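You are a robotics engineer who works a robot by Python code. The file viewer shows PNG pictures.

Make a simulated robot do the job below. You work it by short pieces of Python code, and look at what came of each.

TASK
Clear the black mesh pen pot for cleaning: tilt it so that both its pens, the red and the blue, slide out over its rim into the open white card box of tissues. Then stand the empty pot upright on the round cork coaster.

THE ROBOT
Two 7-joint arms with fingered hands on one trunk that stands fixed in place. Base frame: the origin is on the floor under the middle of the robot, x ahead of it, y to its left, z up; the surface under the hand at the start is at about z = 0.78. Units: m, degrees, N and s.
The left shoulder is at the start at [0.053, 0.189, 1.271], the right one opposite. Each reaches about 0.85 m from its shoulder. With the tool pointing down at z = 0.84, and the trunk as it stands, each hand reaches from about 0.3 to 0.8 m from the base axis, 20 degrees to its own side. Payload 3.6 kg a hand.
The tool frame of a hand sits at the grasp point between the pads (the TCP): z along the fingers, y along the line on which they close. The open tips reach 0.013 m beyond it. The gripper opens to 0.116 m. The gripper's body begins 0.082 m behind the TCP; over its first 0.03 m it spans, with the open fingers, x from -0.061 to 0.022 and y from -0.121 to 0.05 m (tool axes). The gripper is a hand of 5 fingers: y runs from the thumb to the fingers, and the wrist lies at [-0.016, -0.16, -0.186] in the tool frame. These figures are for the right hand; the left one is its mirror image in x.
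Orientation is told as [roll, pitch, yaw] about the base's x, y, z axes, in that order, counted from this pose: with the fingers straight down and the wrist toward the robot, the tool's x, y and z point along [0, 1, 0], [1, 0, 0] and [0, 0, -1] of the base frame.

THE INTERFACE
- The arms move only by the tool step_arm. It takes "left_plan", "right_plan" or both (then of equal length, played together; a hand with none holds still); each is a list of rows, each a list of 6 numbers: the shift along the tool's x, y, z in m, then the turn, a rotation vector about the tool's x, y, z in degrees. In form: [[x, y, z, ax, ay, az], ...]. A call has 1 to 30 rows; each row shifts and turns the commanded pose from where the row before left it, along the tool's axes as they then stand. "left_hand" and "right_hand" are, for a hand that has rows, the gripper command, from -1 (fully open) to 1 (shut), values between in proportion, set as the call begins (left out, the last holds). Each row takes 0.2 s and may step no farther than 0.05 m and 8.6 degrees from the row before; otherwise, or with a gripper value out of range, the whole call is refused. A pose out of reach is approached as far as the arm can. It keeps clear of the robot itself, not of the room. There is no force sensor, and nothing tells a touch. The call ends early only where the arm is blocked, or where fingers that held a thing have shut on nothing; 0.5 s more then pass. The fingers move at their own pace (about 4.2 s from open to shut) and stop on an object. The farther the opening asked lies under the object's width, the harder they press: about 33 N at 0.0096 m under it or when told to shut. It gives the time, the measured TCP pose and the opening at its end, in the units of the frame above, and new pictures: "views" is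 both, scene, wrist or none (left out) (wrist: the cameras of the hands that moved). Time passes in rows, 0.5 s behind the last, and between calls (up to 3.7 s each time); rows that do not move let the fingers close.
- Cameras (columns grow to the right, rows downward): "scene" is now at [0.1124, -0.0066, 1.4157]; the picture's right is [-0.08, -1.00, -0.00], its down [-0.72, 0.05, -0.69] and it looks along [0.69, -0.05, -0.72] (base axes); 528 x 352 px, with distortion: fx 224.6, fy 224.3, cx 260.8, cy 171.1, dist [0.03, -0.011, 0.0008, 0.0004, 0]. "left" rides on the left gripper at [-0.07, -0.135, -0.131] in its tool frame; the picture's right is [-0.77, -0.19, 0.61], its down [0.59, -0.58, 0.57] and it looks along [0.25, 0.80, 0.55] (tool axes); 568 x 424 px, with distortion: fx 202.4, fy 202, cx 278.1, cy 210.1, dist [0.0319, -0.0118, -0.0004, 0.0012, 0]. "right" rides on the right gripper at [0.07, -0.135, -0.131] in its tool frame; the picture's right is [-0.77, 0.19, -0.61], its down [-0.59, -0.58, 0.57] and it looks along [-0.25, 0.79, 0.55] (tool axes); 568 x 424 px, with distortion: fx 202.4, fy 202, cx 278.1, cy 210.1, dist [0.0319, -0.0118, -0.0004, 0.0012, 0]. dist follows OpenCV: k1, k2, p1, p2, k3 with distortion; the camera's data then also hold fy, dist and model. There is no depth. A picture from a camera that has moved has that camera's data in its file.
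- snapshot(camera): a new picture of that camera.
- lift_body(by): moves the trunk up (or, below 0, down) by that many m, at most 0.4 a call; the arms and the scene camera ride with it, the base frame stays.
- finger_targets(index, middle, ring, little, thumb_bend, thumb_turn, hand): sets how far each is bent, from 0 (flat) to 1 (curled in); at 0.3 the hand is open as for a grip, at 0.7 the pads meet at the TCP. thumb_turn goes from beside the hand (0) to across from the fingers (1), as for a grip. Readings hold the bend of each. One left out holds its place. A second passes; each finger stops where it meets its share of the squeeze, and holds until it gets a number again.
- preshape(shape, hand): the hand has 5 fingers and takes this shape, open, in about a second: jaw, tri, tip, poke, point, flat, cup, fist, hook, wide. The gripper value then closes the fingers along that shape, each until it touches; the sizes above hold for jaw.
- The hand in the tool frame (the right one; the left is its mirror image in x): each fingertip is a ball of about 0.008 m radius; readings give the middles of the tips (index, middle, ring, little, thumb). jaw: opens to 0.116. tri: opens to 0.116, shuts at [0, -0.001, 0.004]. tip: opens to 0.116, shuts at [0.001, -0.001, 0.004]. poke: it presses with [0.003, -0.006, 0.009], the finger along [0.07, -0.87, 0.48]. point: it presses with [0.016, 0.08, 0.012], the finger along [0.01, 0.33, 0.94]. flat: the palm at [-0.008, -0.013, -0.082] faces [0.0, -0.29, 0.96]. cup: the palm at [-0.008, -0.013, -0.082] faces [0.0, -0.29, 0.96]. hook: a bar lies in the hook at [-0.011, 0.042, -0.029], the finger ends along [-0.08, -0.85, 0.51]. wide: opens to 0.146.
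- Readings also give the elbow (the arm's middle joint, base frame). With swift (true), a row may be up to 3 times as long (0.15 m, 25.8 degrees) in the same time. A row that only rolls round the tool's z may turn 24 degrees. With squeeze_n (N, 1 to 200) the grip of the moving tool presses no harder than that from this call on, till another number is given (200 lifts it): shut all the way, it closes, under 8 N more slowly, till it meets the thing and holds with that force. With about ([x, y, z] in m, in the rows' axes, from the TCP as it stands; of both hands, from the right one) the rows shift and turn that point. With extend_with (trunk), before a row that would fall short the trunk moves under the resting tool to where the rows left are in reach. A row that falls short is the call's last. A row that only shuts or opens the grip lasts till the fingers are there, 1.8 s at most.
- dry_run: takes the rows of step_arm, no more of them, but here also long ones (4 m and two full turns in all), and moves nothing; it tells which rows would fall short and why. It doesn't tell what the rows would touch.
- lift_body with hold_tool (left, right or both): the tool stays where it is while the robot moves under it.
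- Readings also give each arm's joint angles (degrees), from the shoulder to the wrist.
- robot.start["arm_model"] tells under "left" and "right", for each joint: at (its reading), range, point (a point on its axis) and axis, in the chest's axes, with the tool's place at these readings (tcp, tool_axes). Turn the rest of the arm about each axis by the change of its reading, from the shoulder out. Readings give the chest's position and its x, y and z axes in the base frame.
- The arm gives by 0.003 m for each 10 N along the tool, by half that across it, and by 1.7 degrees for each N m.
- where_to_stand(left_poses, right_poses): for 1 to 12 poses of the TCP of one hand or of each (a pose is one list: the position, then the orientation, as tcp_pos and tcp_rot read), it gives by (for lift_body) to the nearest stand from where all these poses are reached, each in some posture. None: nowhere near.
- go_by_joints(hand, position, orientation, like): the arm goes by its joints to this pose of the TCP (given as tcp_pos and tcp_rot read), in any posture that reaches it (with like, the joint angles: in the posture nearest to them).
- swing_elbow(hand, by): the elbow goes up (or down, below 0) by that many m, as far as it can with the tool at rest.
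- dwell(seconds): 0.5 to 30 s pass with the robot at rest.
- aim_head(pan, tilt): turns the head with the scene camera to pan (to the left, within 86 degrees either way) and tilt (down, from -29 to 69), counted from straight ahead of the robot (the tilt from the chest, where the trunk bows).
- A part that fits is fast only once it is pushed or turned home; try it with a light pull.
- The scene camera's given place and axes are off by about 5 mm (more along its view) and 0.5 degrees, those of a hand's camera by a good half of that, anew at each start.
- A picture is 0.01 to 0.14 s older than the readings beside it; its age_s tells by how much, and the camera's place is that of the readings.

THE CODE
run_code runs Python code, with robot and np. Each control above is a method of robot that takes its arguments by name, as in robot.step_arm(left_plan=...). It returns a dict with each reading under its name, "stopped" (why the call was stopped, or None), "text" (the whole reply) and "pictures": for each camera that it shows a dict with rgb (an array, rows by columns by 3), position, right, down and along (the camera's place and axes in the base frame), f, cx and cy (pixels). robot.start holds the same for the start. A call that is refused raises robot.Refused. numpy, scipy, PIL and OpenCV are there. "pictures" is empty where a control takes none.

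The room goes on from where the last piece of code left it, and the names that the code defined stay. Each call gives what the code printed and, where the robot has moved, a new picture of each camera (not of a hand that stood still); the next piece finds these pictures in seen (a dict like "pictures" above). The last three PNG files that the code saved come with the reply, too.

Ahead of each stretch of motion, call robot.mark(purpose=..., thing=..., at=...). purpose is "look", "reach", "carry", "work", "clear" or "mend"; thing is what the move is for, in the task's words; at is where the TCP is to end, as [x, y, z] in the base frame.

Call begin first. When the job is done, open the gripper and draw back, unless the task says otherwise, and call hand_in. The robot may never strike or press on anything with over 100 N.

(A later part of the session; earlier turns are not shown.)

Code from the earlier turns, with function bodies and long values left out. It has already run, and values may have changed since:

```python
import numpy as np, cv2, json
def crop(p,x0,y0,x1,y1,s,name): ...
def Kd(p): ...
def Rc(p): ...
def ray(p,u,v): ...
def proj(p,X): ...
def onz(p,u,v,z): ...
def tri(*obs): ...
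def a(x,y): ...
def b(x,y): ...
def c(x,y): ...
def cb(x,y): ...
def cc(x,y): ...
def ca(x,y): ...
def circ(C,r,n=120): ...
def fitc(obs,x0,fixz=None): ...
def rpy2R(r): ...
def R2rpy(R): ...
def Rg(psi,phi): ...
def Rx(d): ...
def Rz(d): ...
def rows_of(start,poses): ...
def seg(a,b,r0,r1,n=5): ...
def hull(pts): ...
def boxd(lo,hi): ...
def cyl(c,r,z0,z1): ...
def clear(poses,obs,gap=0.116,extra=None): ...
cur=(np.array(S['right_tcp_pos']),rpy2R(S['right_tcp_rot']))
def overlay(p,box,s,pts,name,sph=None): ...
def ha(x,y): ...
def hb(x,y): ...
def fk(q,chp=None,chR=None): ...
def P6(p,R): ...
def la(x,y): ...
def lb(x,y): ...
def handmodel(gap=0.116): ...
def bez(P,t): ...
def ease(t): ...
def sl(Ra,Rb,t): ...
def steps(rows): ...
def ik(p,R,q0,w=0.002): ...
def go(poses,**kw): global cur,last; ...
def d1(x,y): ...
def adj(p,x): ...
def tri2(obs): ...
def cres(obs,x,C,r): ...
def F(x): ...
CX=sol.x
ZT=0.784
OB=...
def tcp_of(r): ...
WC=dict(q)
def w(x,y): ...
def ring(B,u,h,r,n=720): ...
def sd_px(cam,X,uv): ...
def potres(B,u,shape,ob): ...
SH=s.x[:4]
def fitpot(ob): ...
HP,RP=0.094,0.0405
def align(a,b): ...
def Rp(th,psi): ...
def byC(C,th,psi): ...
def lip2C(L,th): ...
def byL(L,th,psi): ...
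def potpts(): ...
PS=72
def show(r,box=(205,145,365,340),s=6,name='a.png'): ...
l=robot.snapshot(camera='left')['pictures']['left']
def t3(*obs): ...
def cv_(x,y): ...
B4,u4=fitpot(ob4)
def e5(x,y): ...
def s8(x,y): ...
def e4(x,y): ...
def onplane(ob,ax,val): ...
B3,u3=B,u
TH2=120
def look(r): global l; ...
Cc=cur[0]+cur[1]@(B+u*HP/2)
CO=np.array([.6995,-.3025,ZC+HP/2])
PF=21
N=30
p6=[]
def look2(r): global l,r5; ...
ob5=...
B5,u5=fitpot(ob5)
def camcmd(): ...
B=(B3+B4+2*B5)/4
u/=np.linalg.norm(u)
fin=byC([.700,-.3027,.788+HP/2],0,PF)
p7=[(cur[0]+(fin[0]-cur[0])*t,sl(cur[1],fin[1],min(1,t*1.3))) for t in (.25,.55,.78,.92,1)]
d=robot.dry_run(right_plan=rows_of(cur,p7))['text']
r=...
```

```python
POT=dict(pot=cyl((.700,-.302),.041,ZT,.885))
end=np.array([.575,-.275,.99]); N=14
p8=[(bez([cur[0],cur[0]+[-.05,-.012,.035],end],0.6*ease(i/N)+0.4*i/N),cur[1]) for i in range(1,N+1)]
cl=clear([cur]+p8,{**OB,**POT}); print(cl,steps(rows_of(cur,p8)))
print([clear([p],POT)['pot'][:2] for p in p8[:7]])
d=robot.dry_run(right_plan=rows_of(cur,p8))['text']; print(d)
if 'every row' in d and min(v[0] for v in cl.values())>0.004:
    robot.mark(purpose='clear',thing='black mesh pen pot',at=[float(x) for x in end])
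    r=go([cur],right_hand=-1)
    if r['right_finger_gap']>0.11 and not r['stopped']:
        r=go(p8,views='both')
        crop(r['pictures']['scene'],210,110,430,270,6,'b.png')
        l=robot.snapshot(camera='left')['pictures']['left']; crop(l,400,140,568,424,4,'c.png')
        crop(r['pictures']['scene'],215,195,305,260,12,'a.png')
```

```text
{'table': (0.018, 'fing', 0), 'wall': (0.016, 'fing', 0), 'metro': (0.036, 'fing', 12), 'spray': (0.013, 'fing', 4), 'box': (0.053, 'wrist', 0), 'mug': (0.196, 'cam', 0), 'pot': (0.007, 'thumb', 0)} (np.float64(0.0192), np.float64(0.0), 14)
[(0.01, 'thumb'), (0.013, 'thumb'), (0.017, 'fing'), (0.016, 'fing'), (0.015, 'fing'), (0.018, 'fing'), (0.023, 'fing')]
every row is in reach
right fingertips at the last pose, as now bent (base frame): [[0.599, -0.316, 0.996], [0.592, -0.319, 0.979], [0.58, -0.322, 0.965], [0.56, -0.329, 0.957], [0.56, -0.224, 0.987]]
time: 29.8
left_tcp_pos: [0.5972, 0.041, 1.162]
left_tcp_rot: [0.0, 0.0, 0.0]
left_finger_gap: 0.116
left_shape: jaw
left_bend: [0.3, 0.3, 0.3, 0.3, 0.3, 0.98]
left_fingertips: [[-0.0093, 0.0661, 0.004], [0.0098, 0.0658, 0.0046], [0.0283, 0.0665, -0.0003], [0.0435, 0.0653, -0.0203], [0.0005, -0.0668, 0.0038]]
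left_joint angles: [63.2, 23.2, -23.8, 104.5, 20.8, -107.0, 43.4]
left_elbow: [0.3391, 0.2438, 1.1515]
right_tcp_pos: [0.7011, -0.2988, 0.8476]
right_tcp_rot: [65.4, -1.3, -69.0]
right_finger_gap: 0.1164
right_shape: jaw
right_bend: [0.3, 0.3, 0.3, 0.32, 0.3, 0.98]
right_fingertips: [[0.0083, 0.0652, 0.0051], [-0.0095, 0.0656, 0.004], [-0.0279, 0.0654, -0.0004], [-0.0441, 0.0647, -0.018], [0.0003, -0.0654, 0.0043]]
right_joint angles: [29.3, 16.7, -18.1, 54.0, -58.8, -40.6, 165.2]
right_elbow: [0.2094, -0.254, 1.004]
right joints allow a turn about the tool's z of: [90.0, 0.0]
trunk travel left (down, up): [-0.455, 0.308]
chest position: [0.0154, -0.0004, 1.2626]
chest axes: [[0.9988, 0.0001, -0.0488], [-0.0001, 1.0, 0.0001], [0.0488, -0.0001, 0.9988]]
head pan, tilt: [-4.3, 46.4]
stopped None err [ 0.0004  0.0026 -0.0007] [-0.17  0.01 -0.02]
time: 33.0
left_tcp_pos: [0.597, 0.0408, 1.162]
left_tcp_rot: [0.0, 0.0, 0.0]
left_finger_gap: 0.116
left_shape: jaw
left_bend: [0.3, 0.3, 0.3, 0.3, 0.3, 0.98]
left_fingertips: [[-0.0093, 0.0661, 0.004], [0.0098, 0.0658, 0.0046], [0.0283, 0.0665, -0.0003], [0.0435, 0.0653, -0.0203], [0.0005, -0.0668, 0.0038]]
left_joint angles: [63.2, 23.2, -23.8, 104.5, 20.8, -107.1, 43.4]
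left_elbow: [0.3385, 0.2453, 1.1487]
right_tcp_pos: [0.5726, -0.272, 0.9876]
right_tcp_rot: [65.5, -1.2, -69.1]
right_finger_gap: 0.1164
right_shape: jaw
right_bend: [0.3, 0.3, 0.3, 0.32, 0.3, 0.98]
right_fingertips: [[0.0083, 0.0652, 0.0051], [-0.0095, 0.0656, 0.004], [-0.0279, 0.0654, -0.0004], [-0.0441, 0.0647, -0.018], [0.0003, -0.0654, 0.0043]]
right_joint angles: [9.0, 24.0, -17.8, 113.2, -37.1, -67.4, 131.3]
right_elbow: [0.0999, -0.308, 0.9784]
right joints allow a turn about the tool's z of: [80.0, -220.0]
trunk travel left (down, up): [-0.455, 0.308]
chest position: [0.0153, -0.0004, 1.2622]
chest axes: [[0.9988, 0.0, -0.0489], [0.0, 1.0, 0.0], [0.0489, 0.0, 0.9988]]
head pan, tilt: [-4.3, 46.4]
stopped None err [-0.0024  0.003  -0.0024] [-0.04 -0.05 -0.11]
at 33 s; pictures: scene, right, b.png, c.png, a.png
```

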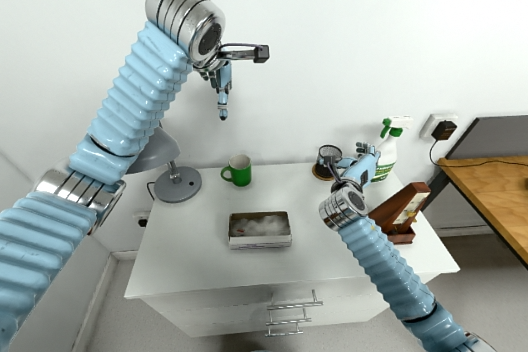

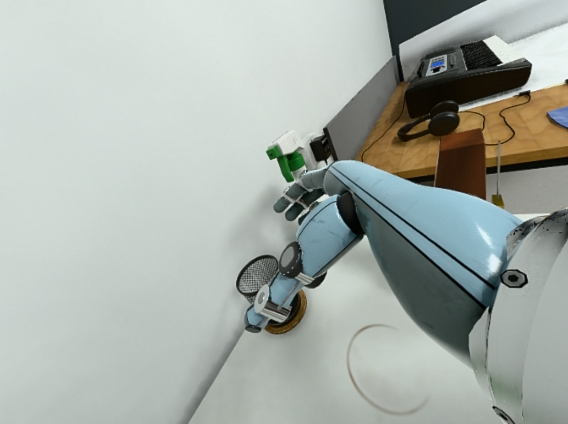

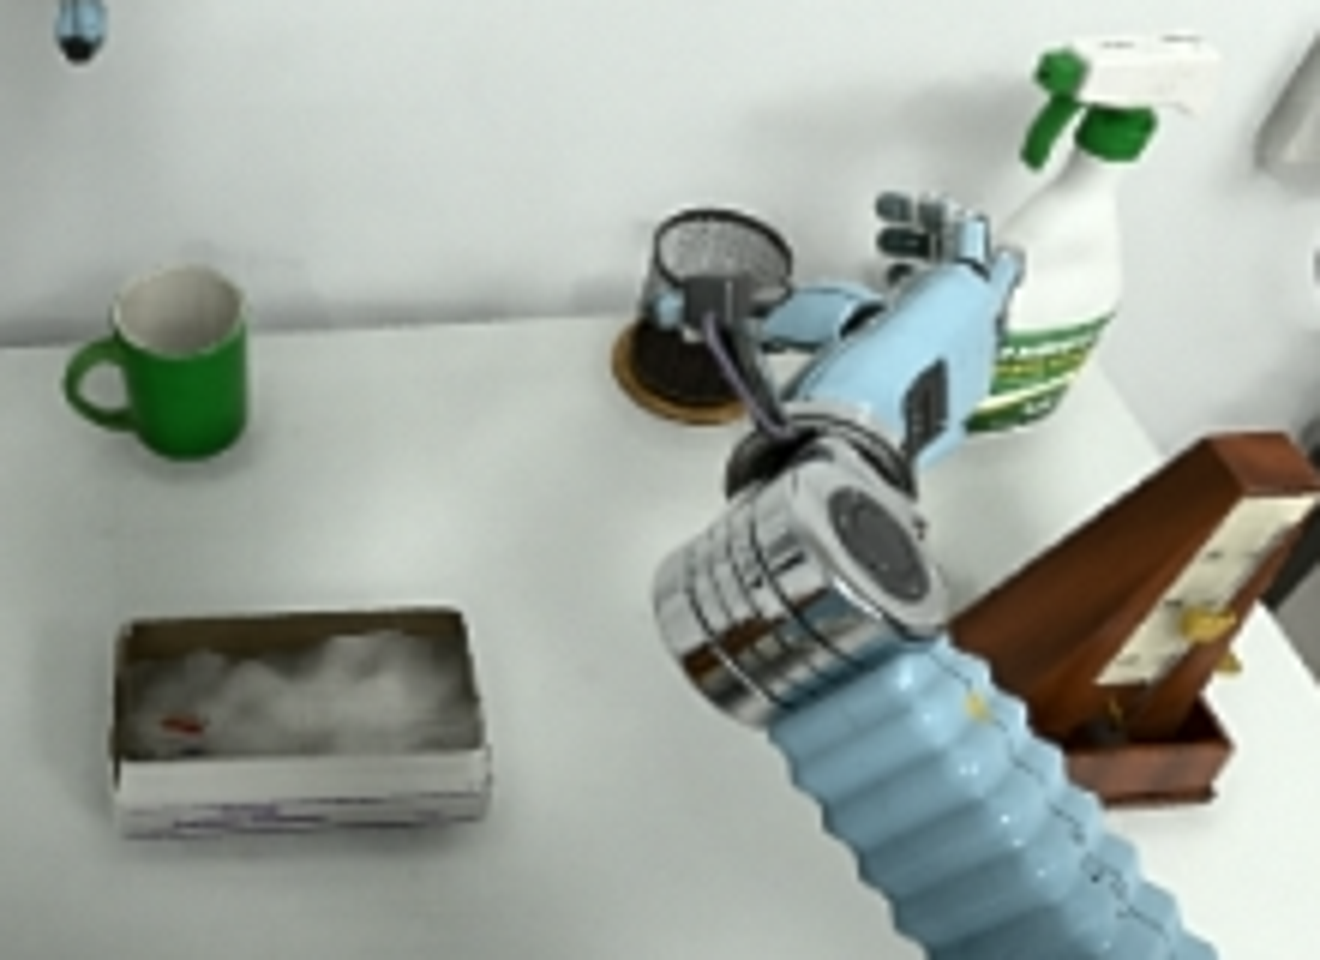

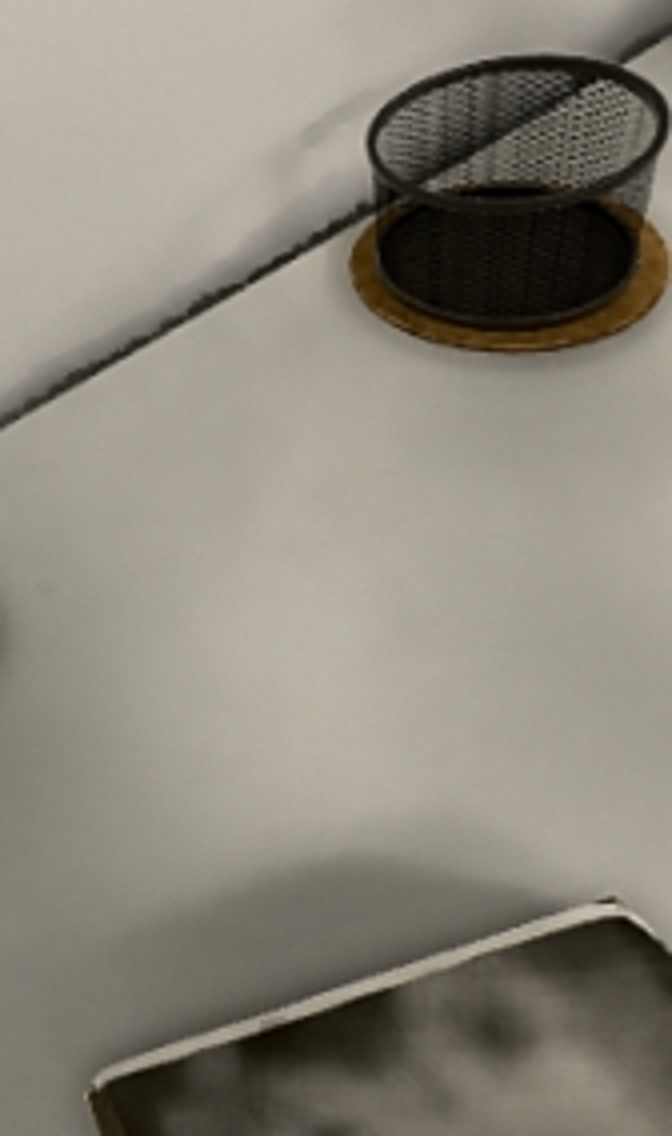

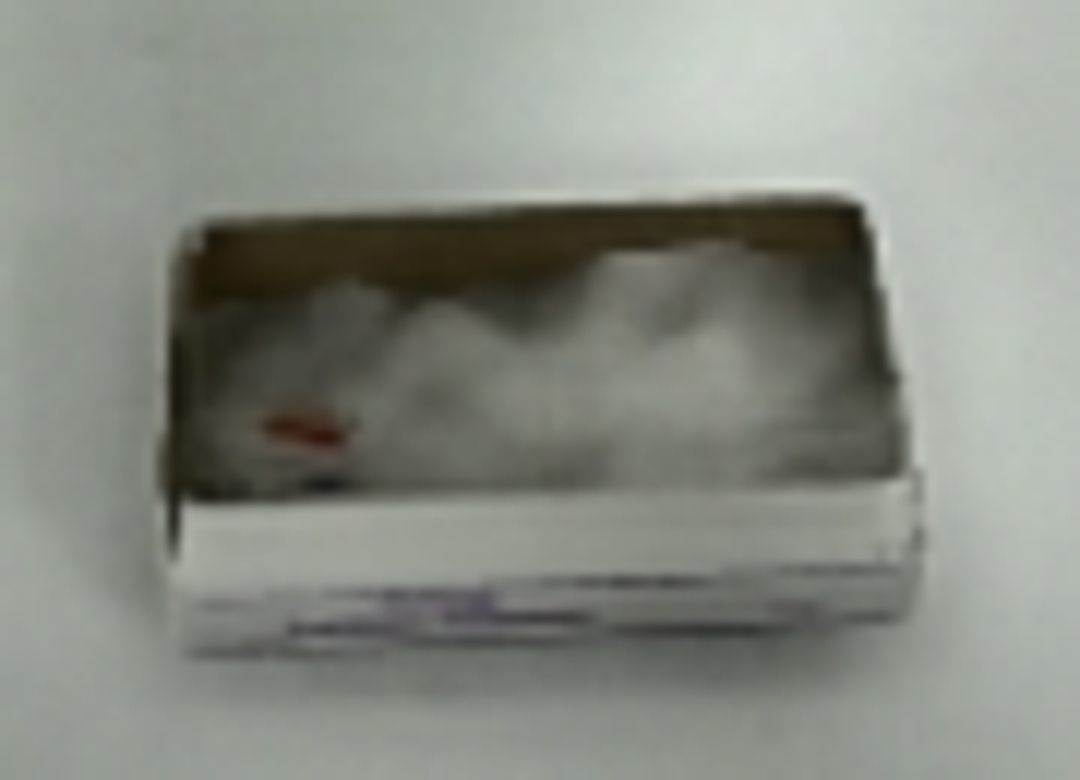

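Request:
hand_in()

```text
Handed in.
```

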